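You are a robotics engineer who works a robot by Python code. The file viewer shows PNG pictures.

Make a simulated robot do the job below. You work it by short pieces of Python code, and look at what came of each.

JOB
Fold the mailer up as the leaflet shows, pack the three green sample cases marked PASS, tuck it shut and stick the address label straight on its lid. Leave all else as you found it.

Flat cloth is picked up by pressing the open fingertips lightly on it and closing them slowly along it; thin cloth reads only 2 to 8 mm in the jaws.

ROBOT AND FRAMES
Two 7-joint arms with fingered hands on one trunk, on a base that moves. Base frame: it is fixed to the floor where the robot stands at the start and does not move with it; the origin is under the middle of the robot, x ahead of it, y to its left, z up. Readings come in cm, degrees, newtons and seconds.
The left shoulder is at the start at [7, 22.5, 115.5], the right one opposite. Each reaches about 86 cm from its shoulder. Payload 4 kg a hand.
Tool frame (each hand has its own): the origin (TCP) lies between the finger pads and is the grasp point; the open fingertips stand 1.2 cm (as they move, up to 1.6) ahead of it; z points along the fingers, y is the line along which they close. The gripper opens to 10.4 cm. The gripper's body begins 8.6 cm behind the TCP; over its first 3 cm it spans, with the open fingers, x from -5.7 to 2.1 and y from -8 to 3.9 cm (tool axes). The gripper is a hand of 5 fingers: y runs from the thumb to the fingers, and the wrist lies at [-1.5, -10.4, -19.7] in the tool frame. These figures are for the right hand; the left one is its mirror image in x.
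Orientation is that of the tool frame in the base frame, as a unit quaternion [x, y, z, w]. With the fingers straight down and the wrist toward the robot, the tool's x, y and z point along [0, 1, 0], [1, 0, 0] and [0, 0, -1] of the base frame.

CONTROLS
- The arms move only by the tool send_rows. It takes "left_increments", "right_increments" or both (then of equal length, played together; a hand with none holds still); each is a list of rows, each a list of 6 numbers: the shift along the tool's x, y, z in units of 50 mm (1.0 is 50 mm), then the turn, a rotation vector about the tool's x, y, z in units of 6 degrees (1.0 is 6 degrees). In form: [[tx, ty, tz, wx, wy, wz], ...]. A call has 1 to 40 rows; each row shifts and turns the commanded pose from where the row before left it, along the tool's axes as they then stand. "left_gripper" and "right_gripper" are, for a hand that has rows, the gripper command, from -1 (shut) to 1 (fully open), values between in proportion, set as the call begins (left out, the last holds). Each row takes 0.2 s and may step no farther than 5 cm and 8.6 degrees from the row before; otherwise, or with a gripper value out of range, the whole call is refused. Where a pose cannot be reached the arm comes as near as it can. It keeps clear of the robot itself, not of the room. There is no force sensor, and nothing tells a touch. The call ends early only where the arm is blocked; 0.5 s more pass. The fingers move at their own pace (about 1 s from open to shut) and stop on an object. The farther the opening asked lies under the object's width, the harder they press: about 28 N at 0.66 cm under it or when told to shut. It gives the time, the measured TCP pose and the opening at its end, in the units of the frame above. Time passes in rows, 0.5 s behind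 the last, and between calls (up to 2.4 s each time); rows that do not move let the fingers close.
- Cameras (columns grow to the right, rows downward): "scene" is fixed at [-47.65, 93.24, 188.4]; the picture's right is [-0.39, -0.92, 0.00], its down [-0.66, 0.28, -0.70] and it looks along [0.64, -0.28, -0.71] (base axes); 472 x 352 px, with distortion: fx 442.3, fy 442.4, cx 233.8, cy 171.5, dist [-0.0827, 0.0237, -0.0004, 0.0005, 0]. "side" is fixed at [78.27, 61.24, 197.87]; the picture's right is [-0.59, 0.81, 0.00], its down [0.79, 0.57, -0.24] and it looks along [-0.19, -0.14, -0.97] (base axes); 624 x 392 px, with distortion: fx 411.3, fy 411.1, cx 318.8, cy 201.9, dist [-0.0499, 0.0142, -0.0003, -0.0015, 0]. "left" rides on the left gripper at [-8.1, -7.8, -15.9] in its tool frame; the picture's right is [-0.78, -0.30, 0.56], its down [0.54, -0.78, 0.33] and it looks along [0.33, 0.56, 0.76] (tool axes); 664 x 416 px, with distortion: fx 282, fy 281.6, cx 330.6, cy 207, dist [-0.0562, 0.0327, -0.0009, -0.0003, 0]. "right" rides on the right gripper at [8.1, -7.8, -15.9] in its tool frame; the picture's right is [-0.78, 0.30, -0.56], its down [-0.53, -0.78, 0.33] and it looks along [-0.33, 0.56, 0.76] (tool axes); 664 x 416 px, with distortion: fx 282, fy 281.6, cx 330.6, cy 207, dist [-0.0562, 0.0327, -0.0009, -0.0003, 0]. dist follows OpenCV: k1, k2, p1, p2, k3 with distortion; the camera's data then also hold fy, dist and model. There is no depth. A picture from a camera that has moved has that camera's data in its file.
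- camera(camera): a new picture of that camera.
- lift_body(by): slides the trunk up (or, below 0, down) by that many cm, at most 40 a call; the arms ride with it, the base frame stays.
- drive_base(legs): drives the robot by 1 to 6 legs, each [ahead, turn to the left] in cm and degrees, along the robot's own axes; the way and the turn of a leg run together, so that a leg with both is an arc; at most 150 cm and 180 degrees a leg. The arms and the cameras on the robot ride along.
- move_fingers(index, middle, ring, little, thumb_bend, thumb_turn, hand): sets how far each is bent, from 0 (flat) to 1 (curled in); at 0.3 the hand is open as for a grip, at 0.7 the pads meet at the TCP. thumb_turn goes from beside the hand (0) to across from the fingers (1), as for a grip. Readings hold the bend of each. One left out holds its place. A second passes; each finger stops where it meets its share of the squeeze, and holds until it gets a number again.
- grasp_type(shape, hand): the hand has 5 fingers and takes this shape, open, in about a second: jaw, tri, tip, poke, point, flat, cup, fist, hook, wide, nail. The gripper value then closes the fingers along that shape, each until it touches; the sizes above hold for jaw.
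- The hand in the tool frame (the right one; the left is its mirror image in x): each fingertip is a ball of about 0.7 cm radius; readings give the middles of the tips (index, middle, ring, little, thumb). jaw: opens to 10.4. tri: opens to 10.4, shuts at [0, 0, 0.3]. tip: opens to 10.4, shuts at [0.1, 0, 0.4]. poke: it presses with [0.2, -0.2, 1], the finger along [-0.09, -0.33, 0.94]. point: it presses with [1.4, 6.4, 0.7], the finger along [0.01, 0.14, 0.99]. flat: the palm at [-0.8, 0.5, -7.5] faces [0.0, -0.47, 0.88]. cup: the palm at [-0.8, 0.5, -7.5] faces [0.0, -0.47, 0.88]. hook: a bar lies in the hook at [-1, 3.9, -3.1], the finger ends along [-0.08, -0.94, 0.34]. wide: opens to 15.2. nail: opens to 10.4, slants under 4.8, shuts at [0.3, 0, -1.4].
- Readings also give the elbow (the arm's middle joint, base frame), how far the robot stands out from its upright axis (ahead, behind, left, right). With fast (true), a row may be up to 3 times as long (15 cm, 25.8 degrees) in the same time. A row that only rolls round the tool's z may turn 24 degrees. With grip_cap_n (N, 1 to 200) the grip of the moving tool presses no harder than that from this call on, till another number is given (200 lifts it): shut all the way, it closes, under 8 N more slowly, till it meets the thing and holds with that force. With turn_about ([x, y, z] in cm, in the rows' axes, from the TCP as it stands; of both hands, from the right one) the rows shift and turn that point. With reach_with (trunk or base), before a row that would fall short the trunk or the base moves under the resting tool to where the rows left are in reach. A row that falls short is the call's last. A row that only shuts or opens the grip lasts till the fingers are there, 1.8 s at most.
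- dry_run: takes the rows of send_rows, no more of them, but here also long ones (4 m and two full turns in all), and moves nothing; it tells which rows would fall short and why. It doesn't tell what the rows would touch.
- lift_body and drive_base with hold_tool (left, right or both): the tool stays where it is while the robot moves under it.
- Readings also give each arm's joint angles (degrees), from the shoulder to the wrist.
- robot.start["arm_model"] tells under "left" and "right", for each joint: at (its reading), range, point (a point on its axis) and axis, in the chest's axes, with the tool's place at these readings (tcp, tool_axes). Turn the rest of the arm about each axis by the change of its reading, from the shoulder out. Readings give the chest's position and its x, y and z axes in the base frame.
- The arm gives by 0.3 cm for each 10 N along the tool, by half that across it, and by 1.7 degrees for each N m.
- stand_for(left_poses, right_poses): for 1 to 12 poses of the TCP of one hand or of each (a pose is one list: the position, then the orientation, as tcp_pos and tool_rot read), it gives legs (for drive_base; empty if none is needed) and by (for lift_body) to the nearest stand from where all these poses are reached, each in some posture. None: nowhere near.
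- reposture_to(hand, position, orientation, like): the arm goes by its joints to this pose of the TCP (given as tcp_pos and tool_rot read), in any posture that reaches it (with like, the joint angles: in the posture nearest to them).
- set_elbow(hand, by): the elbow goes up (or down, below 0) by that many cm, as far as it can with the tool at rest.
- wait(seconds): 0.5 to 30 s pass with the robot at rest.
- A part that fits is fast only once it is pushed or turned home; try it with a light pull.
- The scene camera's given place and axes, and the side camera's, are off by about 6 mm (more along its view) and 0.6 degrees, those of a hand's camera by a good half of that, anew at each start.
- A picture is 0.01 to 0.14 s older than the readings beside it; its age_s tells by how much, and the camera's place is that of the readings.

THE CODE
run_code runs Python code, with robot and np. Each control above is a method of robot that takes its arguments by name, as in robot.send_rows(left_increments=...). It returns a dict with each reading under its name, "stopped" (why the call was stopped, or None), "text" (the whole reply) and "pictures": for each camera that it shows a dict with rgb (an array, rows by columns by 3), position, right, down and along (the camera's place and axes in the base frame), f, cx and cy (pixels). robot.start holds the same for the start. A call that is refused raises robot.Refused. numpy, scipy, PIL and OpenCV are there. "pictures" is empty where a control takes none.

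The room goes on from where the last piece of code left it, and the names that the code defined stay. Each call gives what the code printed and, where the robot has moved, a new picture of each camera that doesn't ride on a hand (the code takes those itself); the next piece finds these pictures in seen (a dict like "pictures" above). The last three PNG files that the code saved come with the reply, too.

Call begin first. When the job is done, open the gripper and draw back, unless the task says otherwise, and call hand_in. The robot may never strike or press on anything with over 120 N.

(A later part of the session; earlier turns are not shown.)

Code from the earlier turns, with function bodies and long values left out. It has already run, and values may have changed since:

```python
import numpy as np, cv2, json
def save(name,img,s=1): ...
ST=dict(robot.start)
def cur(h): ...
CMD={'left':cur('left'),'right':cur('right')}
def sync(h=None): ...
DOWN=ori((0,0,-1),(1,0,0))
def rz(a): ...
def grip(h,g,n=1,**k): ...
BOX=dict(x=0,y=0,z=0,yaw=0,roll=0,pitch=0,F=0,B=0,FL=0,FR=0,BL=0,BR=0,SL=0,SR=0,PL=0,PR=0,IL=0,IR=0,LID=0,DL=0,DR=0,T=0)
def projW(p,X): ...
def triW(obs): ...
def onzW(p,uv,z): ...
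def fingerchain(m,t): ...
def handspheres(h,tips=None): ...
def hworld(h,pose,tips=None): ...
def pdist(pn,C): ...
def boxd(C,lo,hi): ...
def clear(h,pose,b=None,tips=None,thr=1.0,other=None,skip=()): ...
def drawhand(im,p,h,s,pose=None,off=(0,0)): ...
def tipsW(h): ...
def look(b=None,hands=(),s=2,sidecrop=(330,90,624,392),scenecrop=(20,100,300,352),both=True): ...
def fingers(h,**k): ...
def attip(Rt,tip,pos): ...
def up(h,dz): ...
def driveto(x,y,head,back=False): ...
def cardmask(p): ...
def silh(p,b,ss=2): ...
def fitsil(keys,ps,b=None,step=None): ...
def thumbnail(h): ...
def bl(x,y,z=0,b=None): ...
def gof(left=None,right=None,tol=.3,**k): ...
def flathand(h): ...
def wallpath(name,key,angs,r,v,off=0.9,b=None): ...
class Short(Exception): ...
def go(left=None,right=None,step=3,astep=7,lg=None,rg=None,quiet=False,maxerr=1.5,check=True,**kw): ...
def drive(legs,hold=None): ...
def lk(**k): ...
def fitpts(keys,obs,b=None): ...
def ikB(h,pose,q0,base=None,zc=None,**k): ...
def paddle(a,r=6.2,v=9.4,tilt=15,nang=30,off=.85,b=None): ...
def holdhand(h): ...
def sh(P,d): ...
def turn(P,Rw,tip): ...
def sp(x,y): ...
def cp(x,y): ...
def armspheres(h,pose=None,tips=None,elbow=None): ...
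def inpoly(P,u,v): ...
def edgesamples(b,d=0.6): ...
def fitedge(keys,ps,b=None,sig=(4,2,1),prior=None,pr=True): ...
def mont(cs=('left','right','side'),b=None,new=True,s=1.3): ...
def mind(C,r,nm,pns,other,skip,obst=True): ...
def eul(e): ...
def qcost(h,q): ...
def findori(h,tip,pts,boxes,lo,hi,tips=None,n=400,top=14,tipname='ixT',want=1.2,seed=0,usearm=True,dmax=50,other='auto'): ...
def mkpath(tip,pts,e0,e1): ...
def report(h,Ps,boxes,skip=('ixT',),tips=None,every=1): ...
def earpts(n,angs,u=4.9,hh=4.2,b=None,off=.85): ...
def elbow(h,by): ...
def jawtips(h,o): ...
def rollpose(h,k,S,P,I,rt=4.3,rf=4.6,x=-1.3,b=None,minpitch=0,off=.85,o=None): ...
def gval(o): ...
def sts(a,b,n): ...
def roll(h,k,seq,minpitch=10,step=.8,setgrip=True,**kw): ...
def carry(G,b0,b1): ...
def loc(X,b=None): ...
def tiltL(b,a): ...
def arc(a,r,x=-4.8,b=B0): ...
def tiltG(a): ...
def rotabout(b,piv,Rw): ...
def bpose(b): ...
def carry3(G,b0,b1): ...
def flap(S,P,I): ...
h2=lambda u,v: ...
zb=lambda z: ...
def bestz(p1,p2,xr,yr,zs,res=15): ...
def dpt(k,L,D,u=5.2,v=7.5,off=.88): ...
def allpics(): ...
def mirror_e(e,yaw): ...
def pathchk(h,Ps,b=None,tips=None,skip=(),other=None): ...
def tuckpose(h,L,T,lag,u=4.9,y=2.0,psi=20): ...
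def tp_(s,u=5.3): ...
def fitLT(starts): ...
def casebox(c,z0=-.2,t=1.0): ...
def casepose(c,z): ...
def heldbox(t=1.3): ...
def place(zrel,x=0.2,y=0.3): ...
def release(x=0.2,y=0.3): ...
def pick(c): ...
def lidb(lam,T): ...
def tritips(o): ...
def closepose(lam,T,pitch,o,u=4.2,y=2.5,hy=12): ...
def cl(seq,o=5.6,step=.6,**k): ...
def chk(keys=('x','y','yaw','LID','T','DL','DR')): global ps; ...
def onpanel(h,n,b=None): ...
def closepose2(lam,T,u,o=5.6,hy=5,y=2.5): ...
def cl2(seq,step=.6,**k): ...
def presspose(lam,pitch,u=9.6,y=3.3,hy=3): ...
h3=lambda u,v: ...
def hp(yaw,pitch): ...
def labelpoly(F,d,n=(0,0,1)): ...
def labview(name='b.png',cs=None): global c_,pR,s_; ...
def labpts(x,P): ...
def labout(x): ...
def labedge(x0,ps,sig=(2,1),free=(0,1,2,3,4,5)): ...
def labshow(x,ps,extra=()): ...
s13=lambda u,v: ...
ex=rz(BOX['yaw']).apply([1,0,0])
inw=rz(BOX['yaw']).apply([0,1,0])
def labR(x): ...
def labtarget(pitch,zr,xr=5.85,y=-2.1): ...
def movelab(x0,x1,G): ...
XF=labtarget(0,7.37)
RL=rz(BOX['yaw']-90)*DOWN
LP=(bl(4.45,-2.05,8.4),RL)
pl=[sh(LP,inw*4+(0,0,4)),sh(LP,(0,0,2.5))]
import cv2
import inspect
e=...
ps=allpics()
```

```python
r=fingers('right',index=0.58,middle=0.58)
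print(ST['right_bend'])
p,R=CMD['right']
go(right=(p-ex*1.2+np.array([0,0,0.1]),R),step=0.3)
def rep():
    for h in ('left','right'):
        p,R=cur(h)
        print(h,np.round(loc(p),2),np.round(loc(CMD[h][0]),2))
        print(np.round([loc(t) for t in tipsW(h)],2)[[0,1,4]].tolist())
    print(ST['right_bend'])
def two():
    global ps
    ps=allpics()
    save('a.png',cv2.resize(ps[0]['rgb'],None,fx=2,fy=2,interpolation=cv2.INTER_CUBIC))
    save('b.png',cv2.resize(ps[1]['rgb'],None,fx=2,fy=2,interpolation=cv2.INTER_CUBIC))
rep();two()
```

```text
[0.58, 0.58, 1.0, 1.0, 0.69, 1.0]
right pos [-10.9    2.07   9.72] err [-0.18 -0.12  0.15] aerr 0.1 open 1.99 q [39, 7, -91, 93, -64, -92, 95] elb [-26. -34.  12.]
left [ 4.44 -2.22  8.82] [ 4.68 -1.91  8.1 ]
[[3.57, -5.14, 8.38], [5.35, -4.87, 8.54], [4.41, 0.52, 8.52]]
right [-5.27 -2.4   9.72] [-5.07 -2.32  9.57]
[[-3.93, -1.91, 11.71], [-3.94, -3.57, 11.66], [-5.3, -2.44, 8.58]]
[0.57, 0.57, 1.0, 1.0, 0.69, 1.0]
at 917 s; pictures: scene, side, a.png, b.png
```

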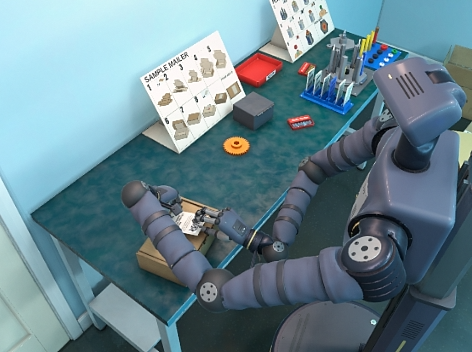

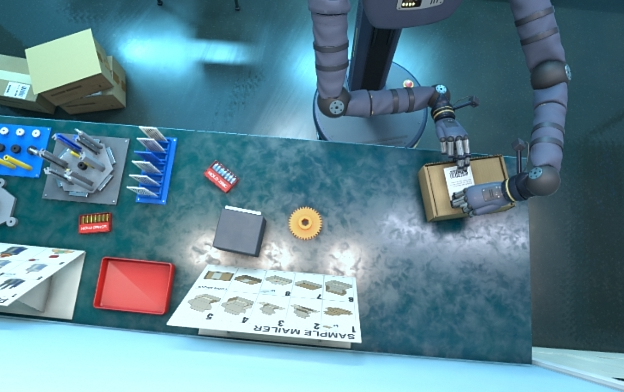

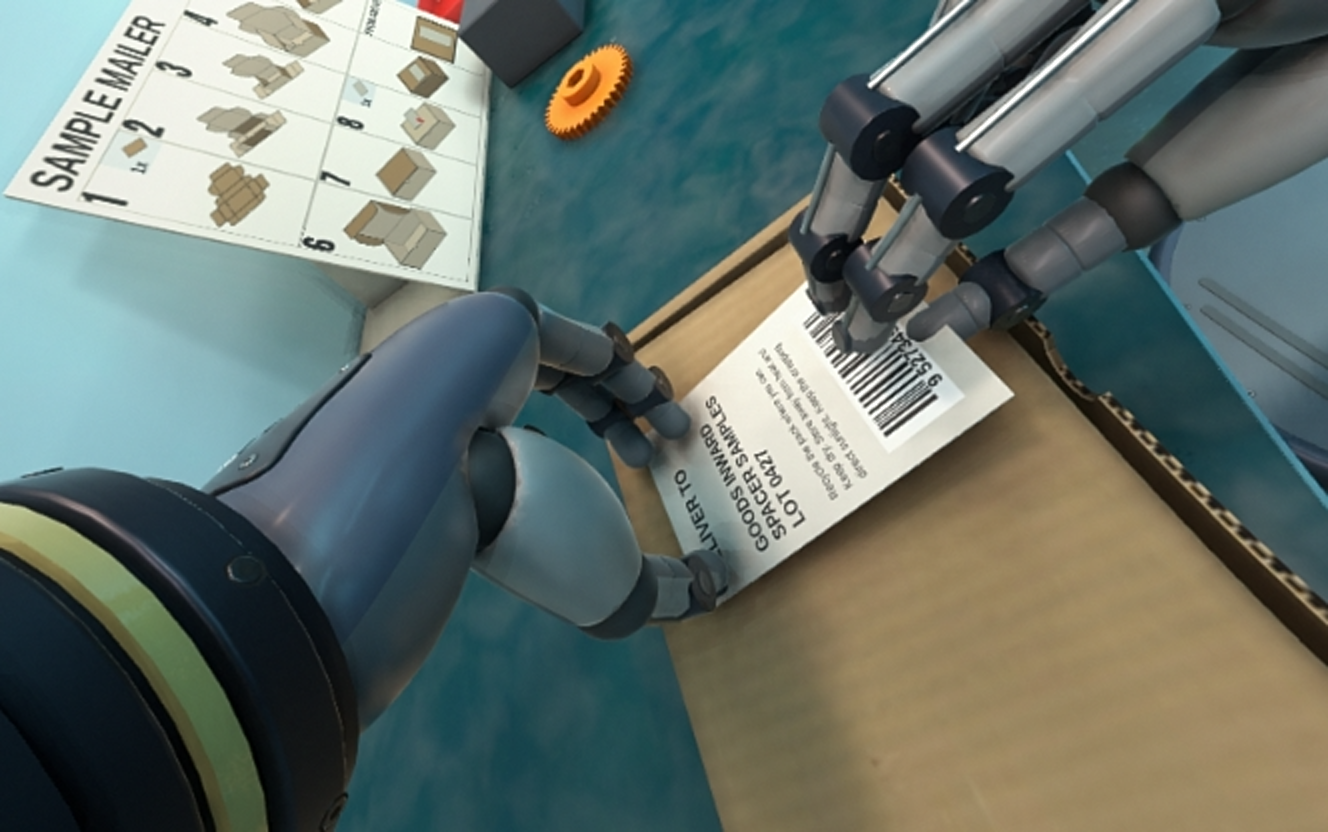

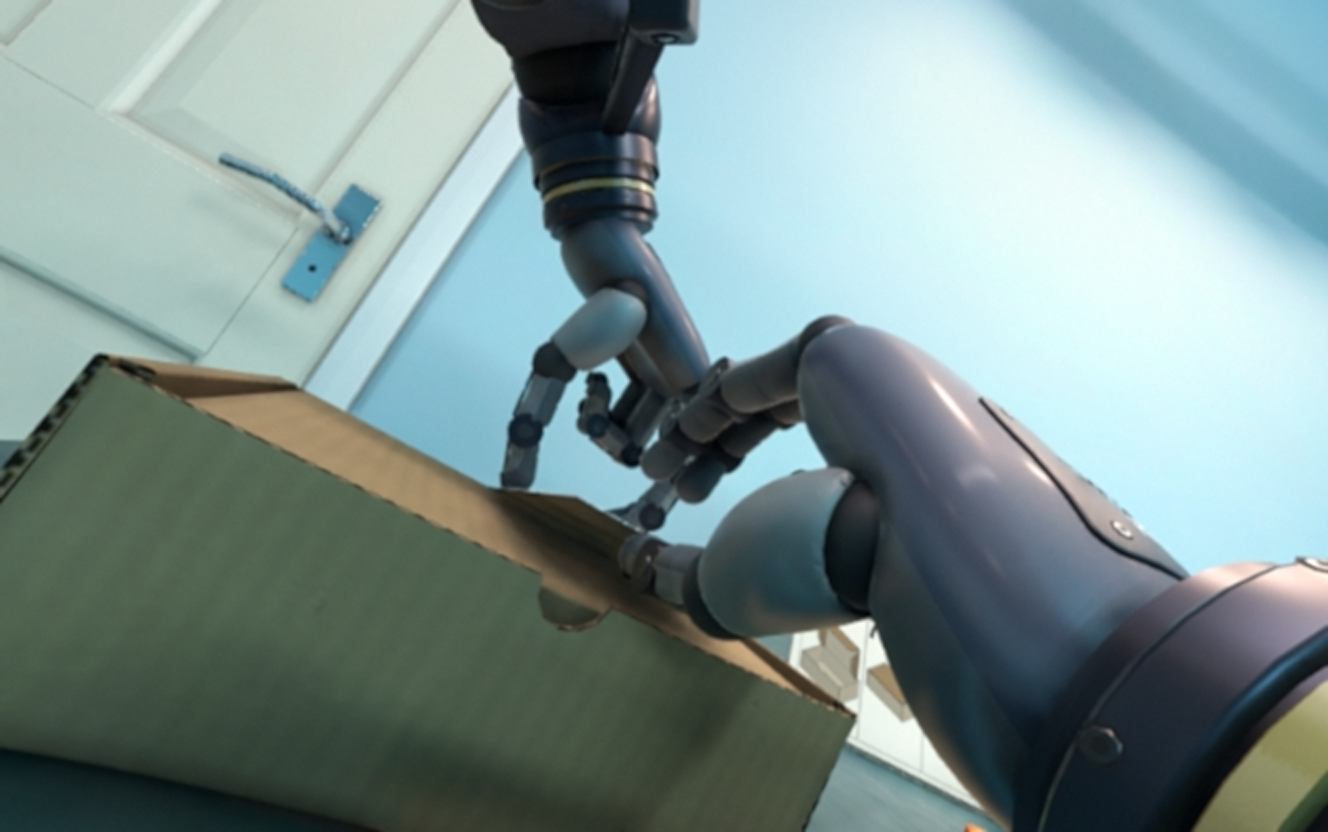

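```python
print(XF)
x0=labtarget(9,7.45)
print(x0)
x=labedge(x0,ps[:1],sig=(3,2,1))
labshow(x if not isinstance(x,tuple) else x[0],ps)
```

```text
[-11.24   2.3    7.37  12.65   0.     0.  ]
[-11.1    2.33   9.23  12.65   9.     0.  ]
corners local {'FL': [-5.73, 0.69, 9.32], 'FR': [-5.36, -6.89, 9.08], 'BL': [5.44, 1.3, 7.14], 'BR': [5.81, -6.28, 6.9]} yaw rel 3.13 pitch 11.0 roll 1.8
at 917 s; pictures: l.png
```

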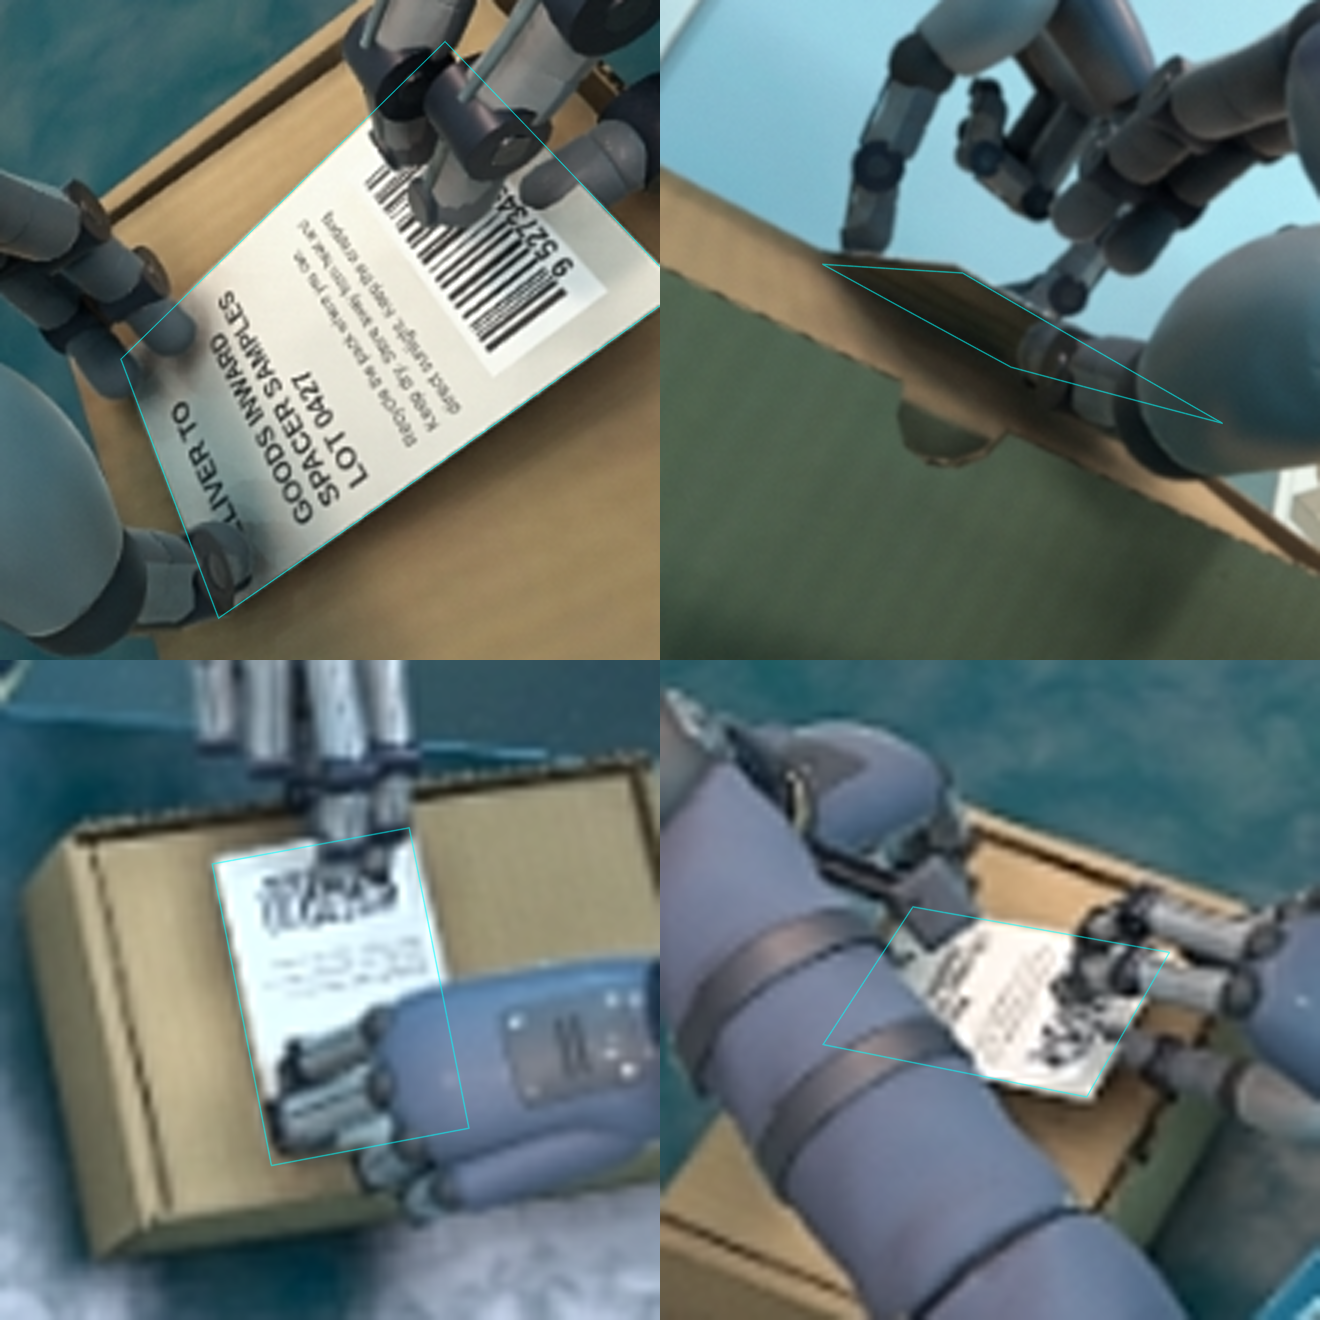

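```python
def rigid(P,c,dyaw,sh3):
    p,R=P
    Q=rz(dyaw)
    return (c+Q.apply(p-c)+sh3,Q*R)
pl,Rl=CMD['left']
go(left=(pl+np.array([0,0,0.25]),Rl),step=0.3)
c=bl(5.63,-2.49,7.37)
s=ex*0.15+inw*0.35
L=[rigid(CMD['left'],c,-3.1*t,s*t) for t in (0.25,0.5,0.75,1)]
Rr=[rigid(CMD['right'],c,-3.1*t,s*t) for t in (0.25,0.5,0.75,1)]
go(left=L,right=Rr,step=0.3)
rep();two()
x=labedge(labtarget(10,7.37),ps[:1],sig=(3,2,1))
labshow(x if not isinstance(x,tuple) else x[0],ps)
```

```text
left pos [-1.5   4.38  8.81] err [-0.21 -0.34  0.46] aerr 0.4 open 4.12 q [61, 17, -47, 61, 82, -84, -61] elb [-32.  21.  23.]
left pos [-1.43  4.97  8.9 ] err [-0.22 -0.18  0.55] aerr 0.3 open 3.88 q [62, 16, -47, 58, 83, -86, -66] elb [-32.  21.  24.]
right pos [-10.92   2.99   9.49] err [-0.16 -0.14 -0.08] aerr 0.2 open 1.86 q [38, 3, -90, 90, -64, -95, 94] elb [-27. -32.  12.]
left [ 4.61 -1.63  8.9 ] [ 4.86 -1.51  8.35]
[[3.51, -4.23, 8.39], [5.36, -4.33, 8.6], [4.74, 1.1, 8.62]]
right [-5.09 -1.49  9.49] [-4.9  -1.39  9.57]
[[-3.73, -1.08, 11.48], [-3.83, -2.74, 11.43], [-5.15, -1.4, 8.56]]
[0.57, 0.57, 1.0, 1.0, 0.69, 1.0]
corners local {'FL': [-5.59, 1.64, 8.63], 'FR': [-5.6, -5.95, 9.03], 'BL': [5.6, 1.51, 6.48], 'BR': [5.59, -6.08, 6.89]} yaw rel -0.67 pitch 10.8 roll -3.1
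at 919 s; pictures: scene, side, a.png, b.png, l.png
```

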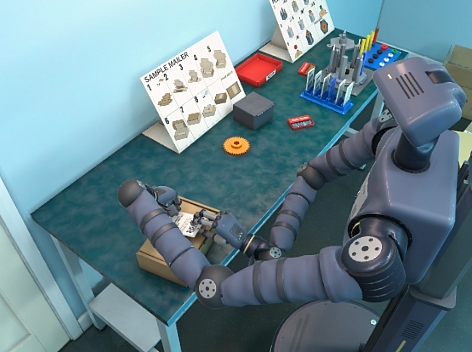

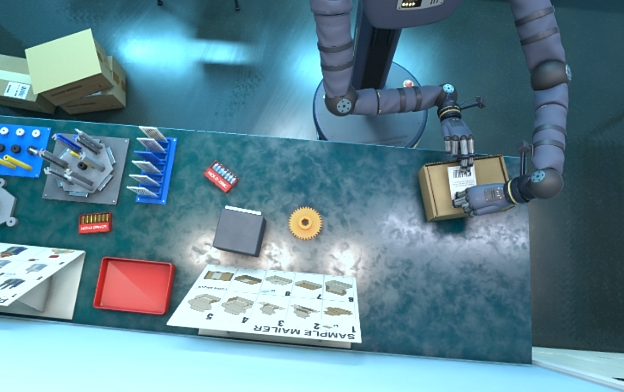

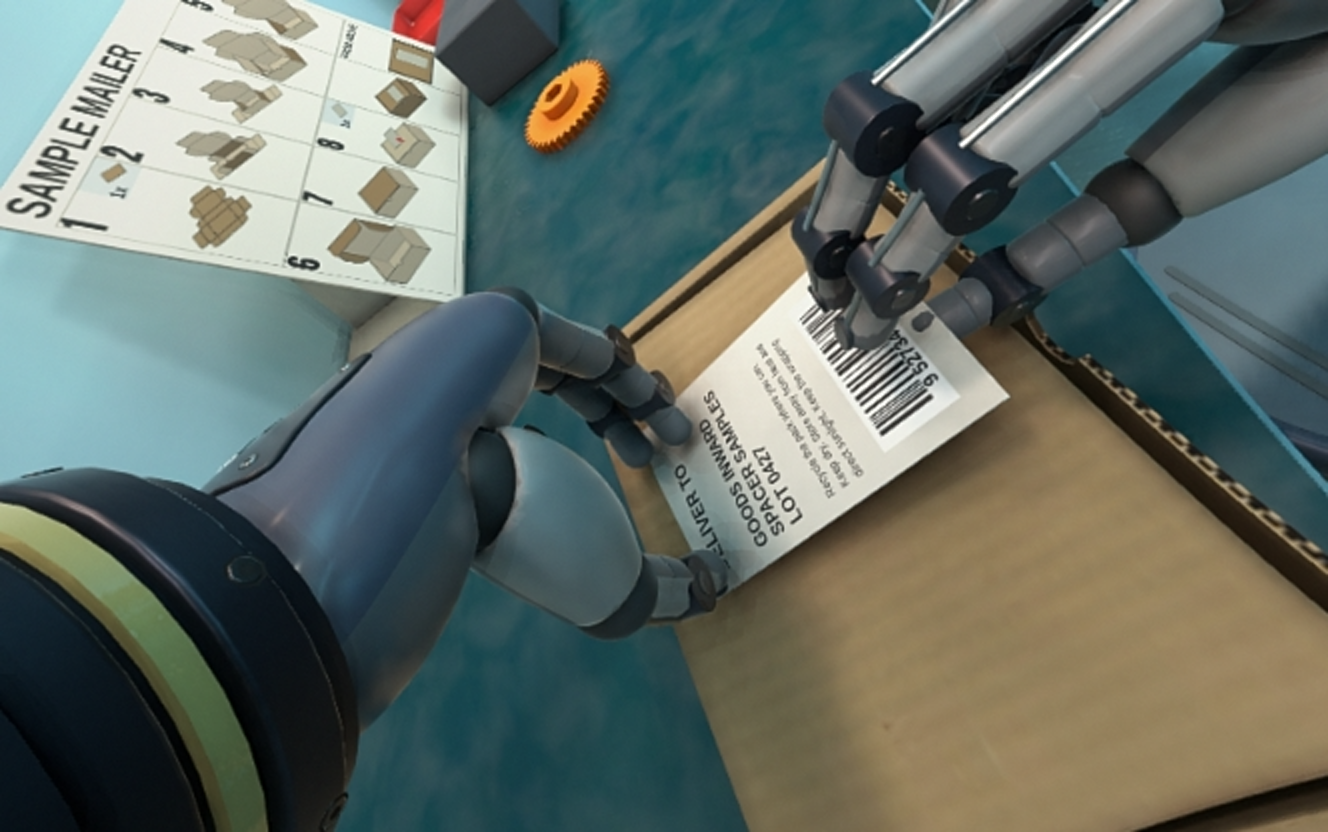

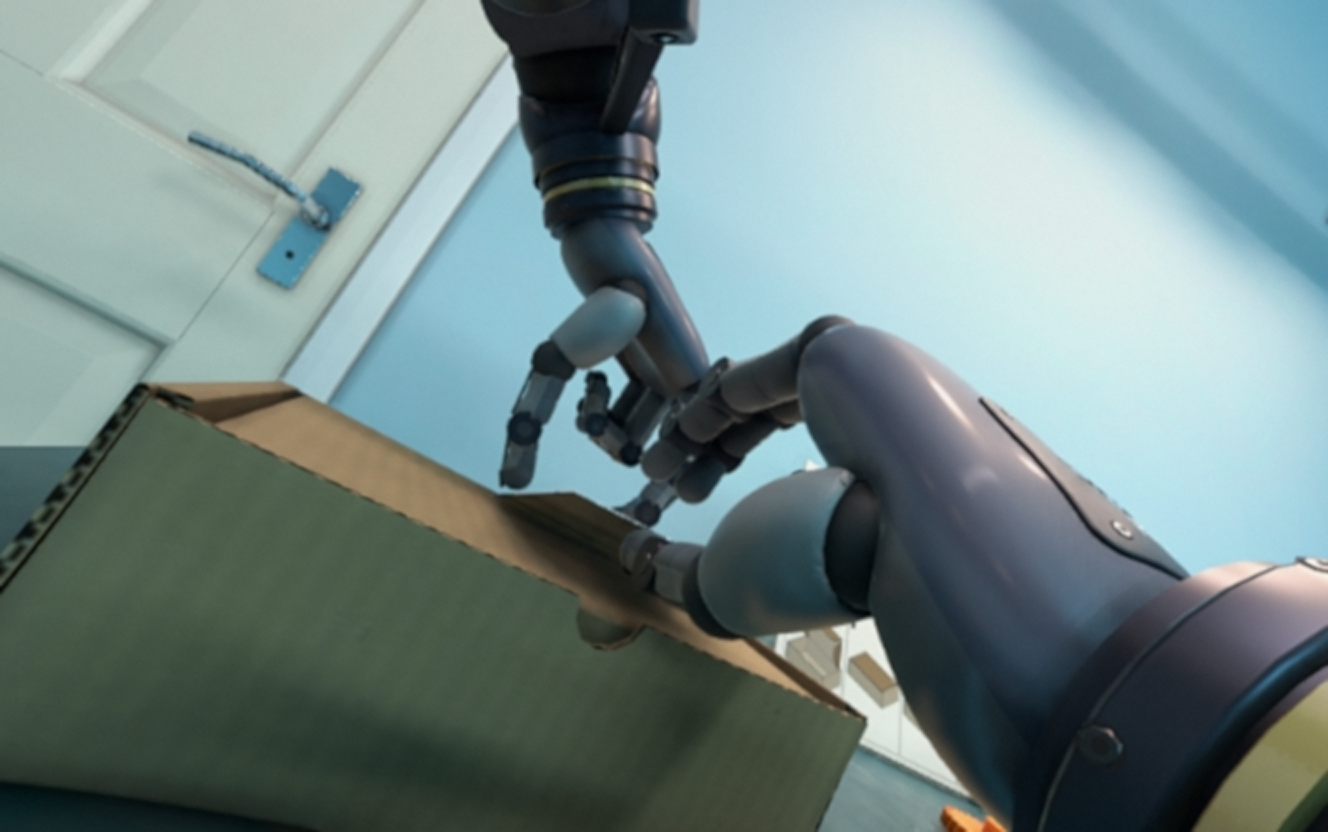

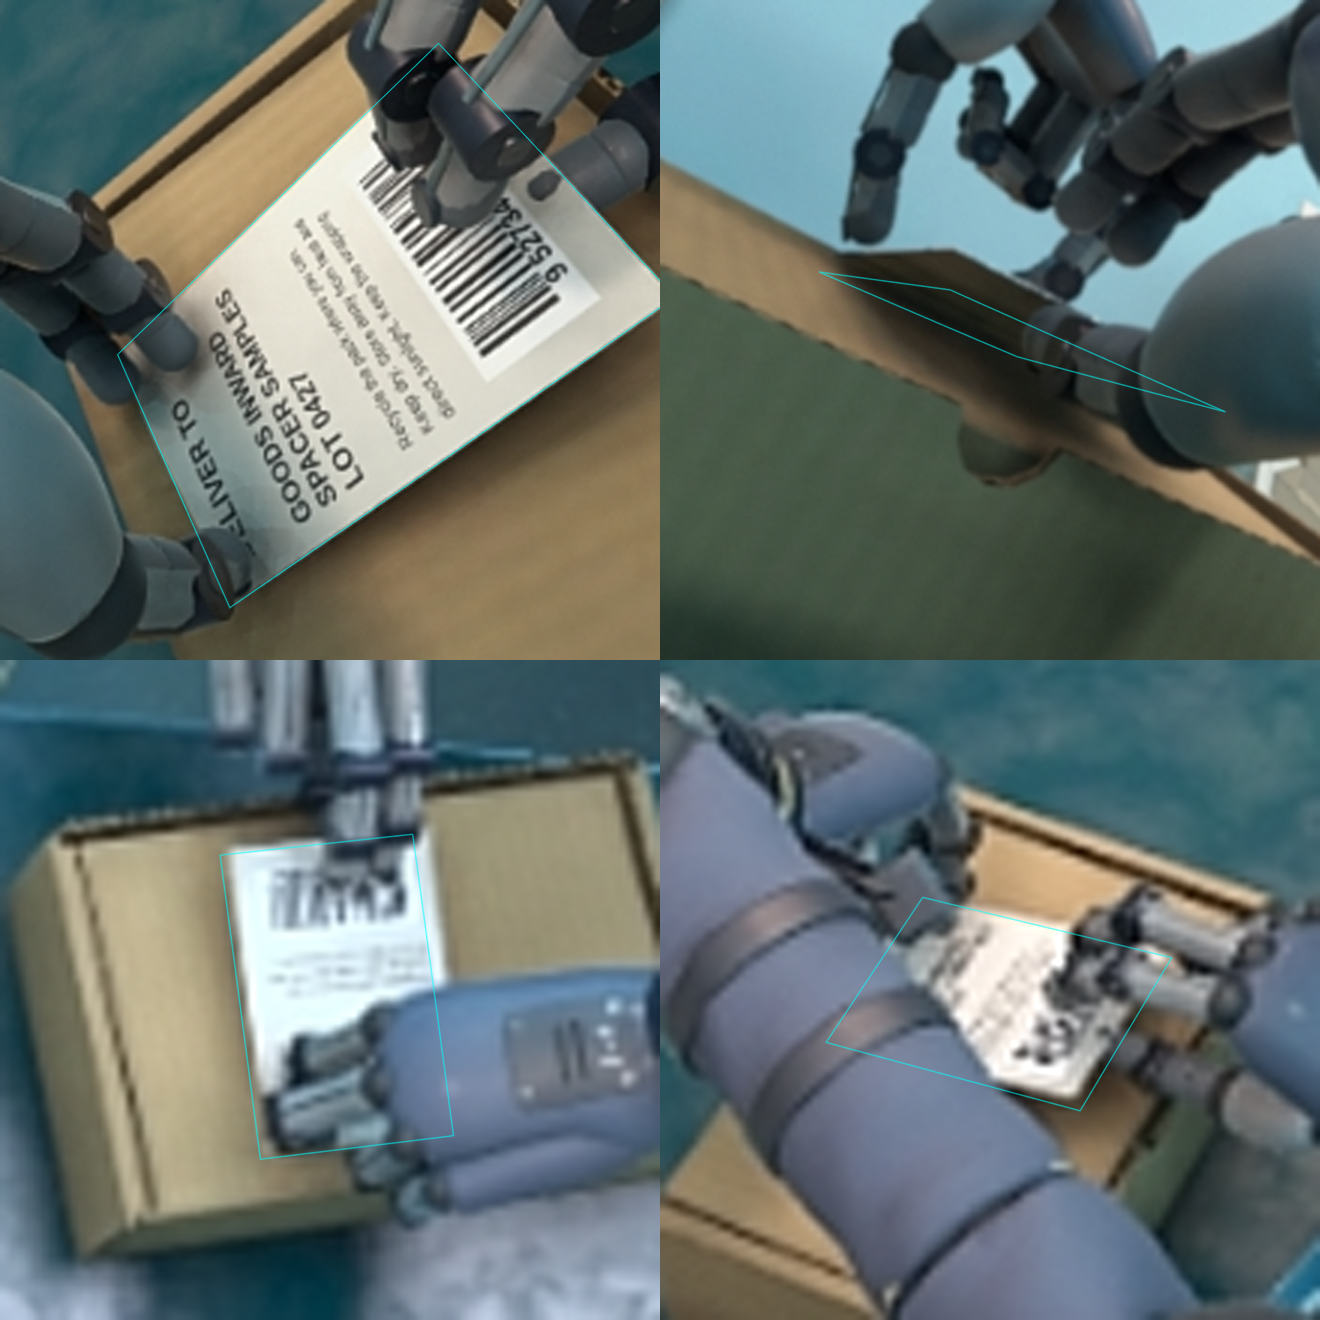

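```python
from scipy.spatial.transform import Rotation as Rot
from scipy.optimize import least_squares
def labfit2(ps,pitch0=10):
    x=labedge(labtarget(pitch0,7.37),ps[:1],sig=(3,2,1))
    if isinstance(x,tuple): x=x[0]
    return x
c=np.array(tipsW('left')[0])
pl,Rl=CMD['left']
Q=Rot.from_rotvec(ex*np.radians(-5))
go(left=(c+Q.apply(pl-c),Q*Rl),step=0.3,astep=1.5)
rep();two()
x=labedge(labtarget(10,7.37),[ps[0],ps[2]],sig=(3,2,1))
labshow(x if not isinstance(x,tuple) else x[0],ps)
```

```text
left pos [-1.45  5.03  8.89] err [-0.25 -0.1   0.78] aerr 0.4 open 4.15 q [61, 17, -45, 58, 86, -85, -68] elb [-32.  21.  23.]
left [ 4.6  -1.57  8.89] [ 4.86 -1.52  8.11]
[[3.61, -4.23, 8.71], [5.36, -4.28, 8.81], [4.72, 1.13, 8.4]]
right [-5.12 -1.5   9.49] [-4.9  -1.39  9.57]
[[-3.76, -1.09, 11.48], [-3.86, -2.75, 11.43], [-5.19, -1.41, 8.56]]
[0.57, 0.57, 1.0, 1.0, 0.69, 1.0]
corners local {'FL': [-5.45, 1.81, 9.54], 'FR': [-5.62, -5.79, 9.78], 'BL': [5.7, 1.49, 7.17], 'BR': [5.53, -6.11, 7.4]} yaw rel -1.65 pitch 12.0 roll -1.8
at 920 s; pictures: scene, side, a.png, b.png, l.png
```

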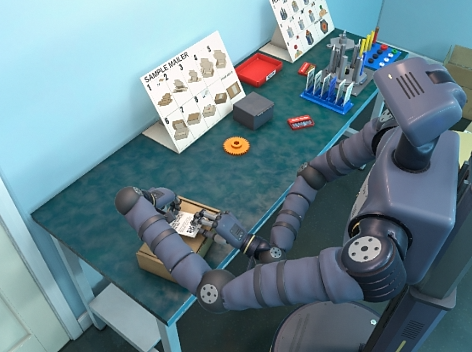

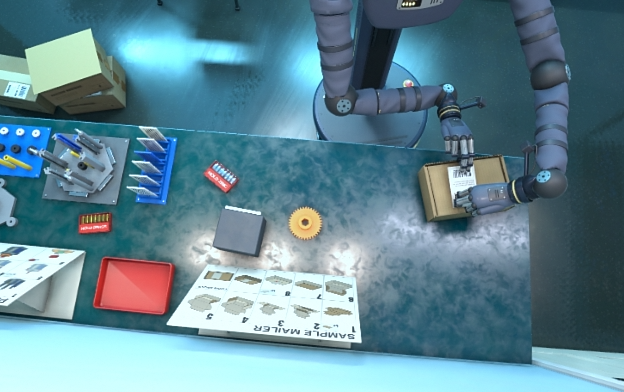

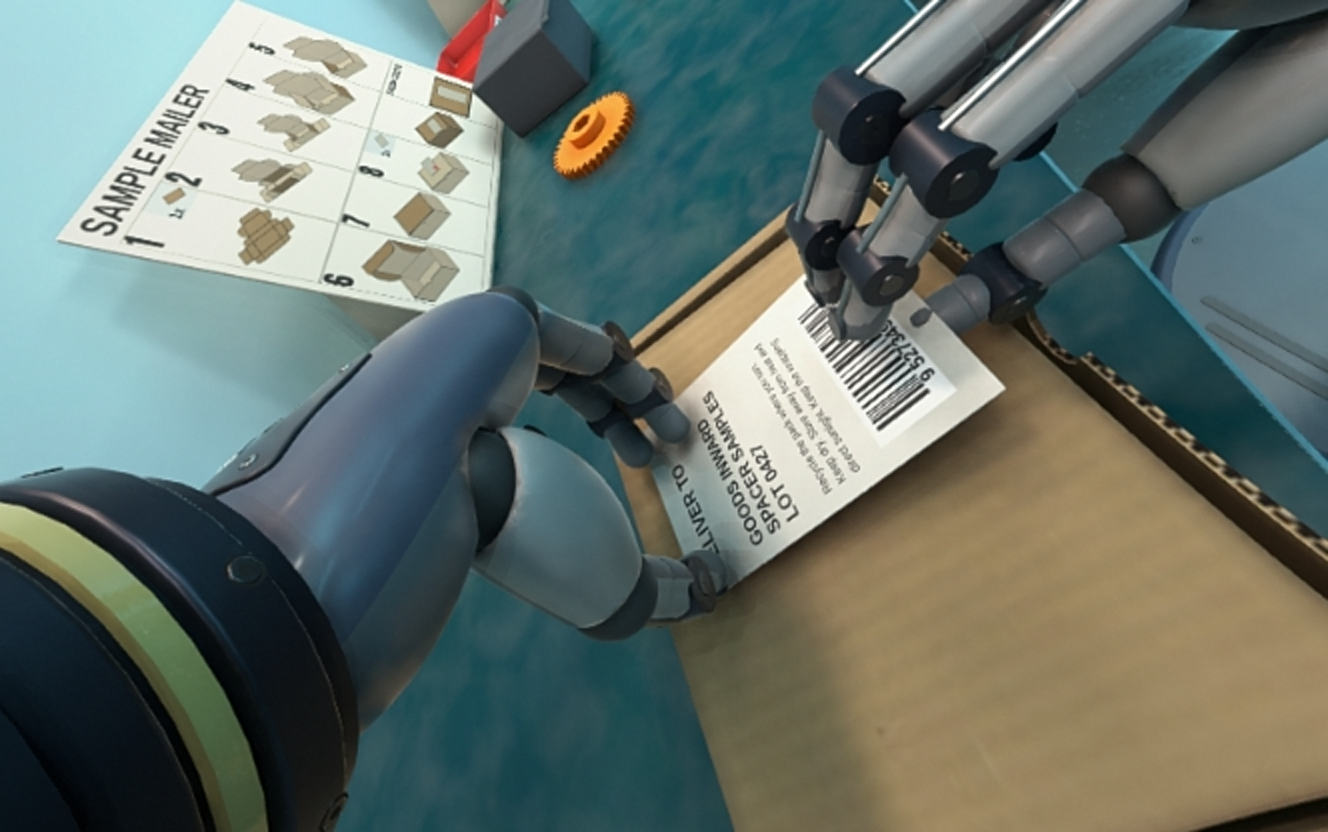

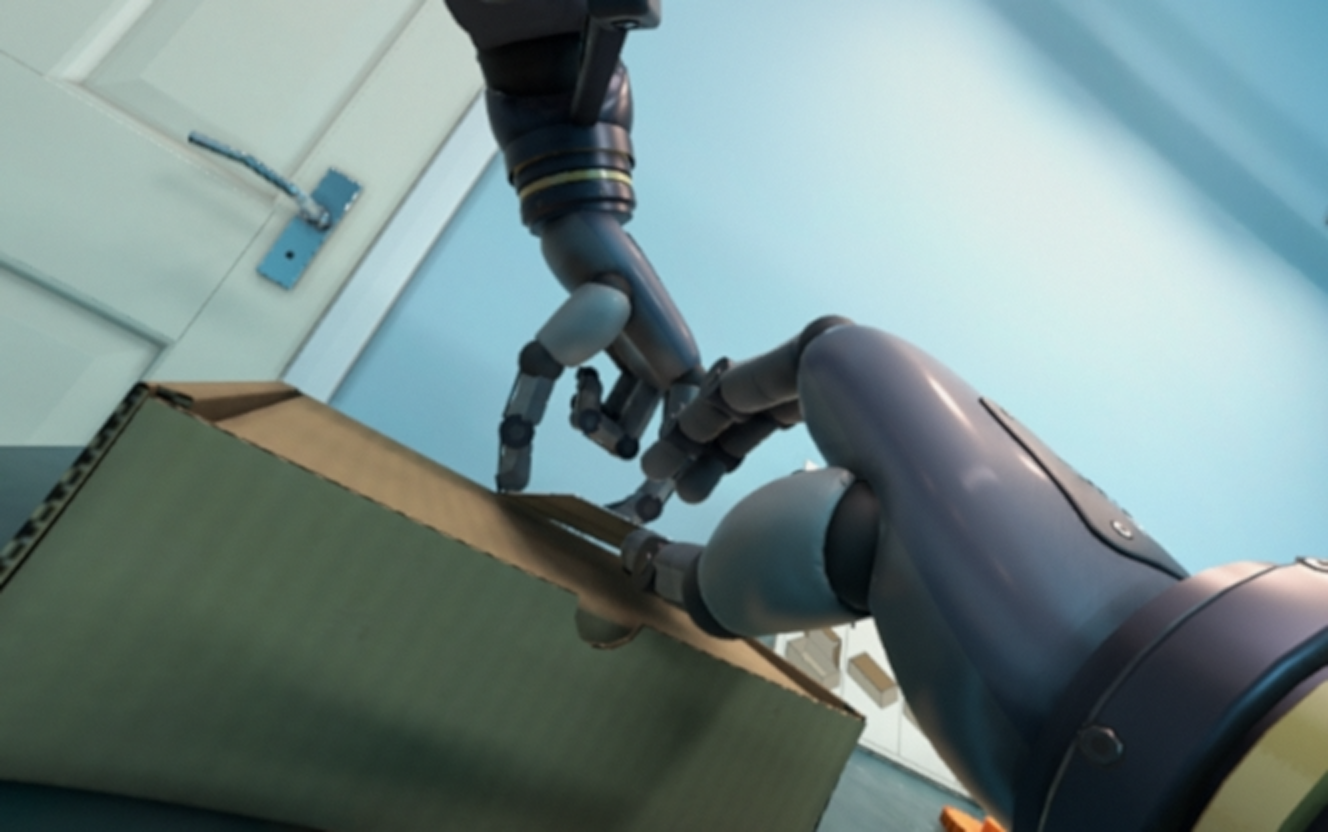

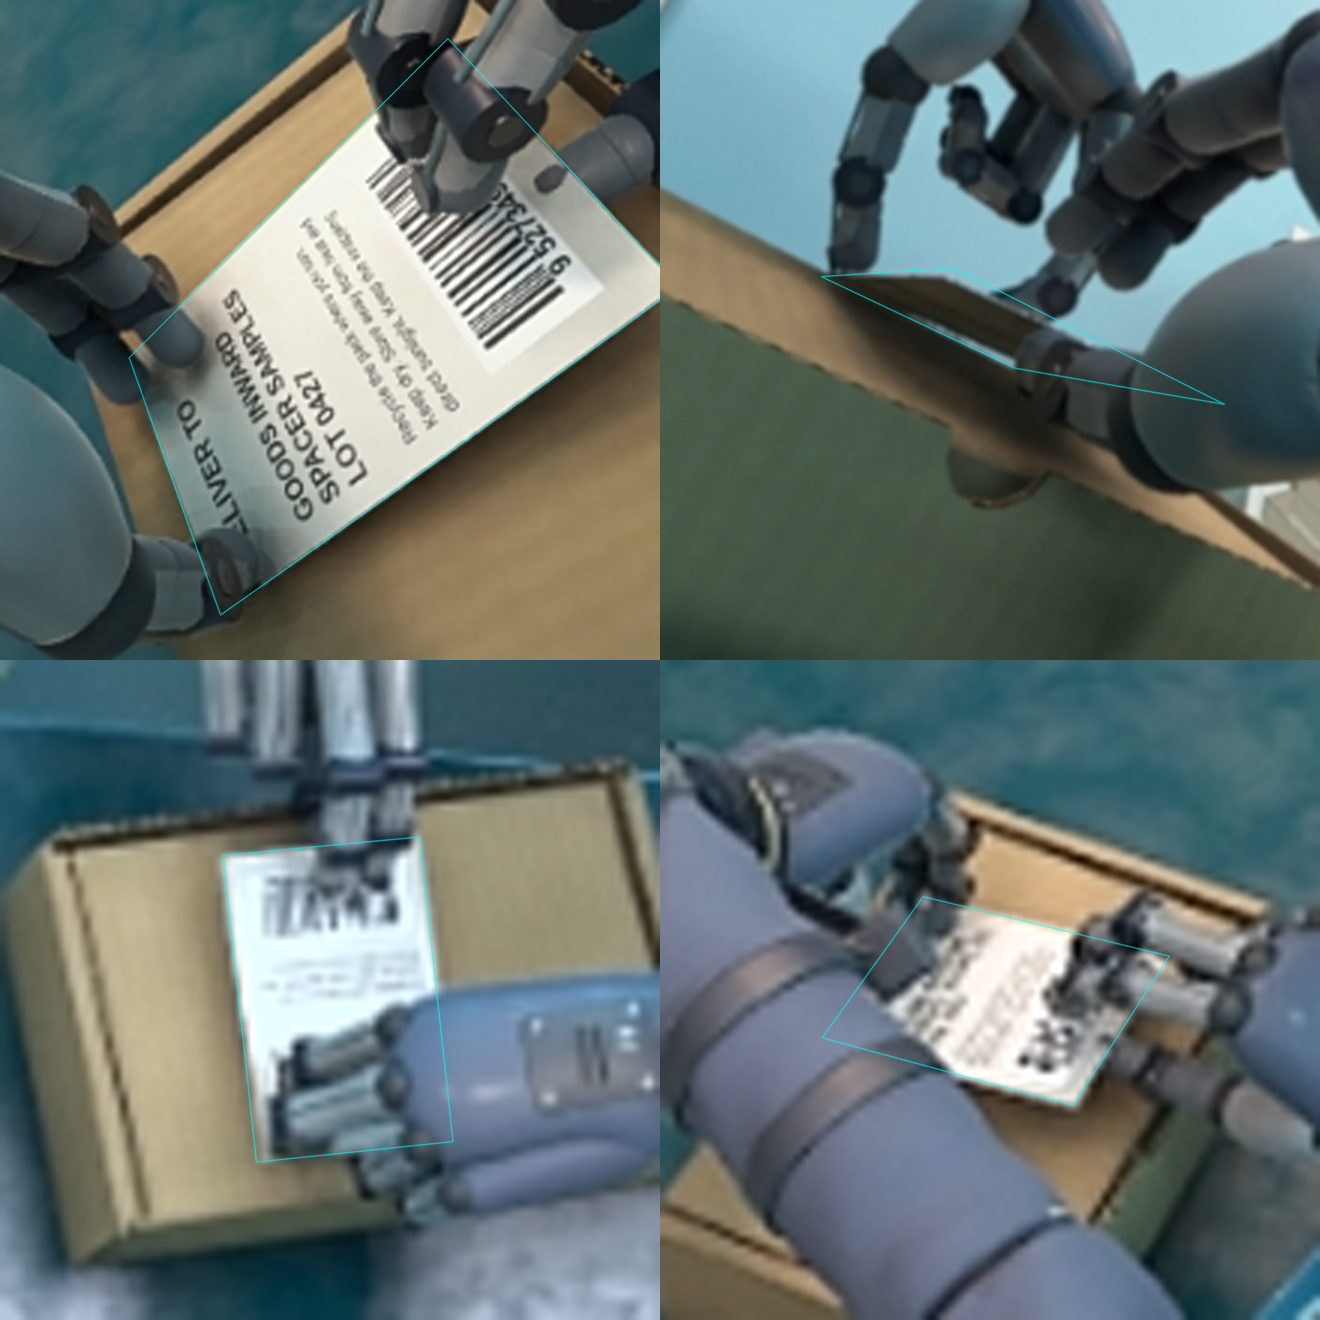

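```python
pl,Rl=CMD['left']
Q=Rot.from_rotvec(ex*np.radians(3.0))
pl2=pl.copy(); pl2[2]=8.3
go(left=(pl2,Q*Rl),step=0.3,astep=1.0)
rep();two()
x=labedge(labtarget(11,7.37),[ps[0],ps[2]],sig=(3,2,1))
labshow(x if not isinstance(x,tuple) else x[0],ps)
```

```text
left pos [-1.48  5.03  8.77] err [-0.28 -0.11  0.47] aerr 0.2 open 4.12 q [61, 17, -46, 58, 84, -85, -67] elb [-32.  21.  24.]
left [ 4.56 -1.56  8.77] [ 4.86 -1.52  8.3 ]
[[3.58, -4.21, 8.48], [5.32, -4.27, 8.56], [4.69, 1.16, 8.4]]
right [-5.09 -1.53  9.49] [-4.9  -1.39  9.57]
[[-3.73, -1.12, 11.48], [-3.84, -2.77, 11.43], [-5.16, -1.44, 8.56]]
[0.57, 0.57, 1.0, 1.0, 0.69, 1.0]
corners local {'FL': [-5.39, 1.79, 9.69], 'FR': [-5.59, -5.81, 9.58], 'BL': [5.72, 1.53, 7.15], 'BR': [5.51, -6.06, 7.03]} yaw rel -1.33 pitch 12.9 roll 0.9
at 921 s; pictures: scene, side, a.png, b.png, l.png
```

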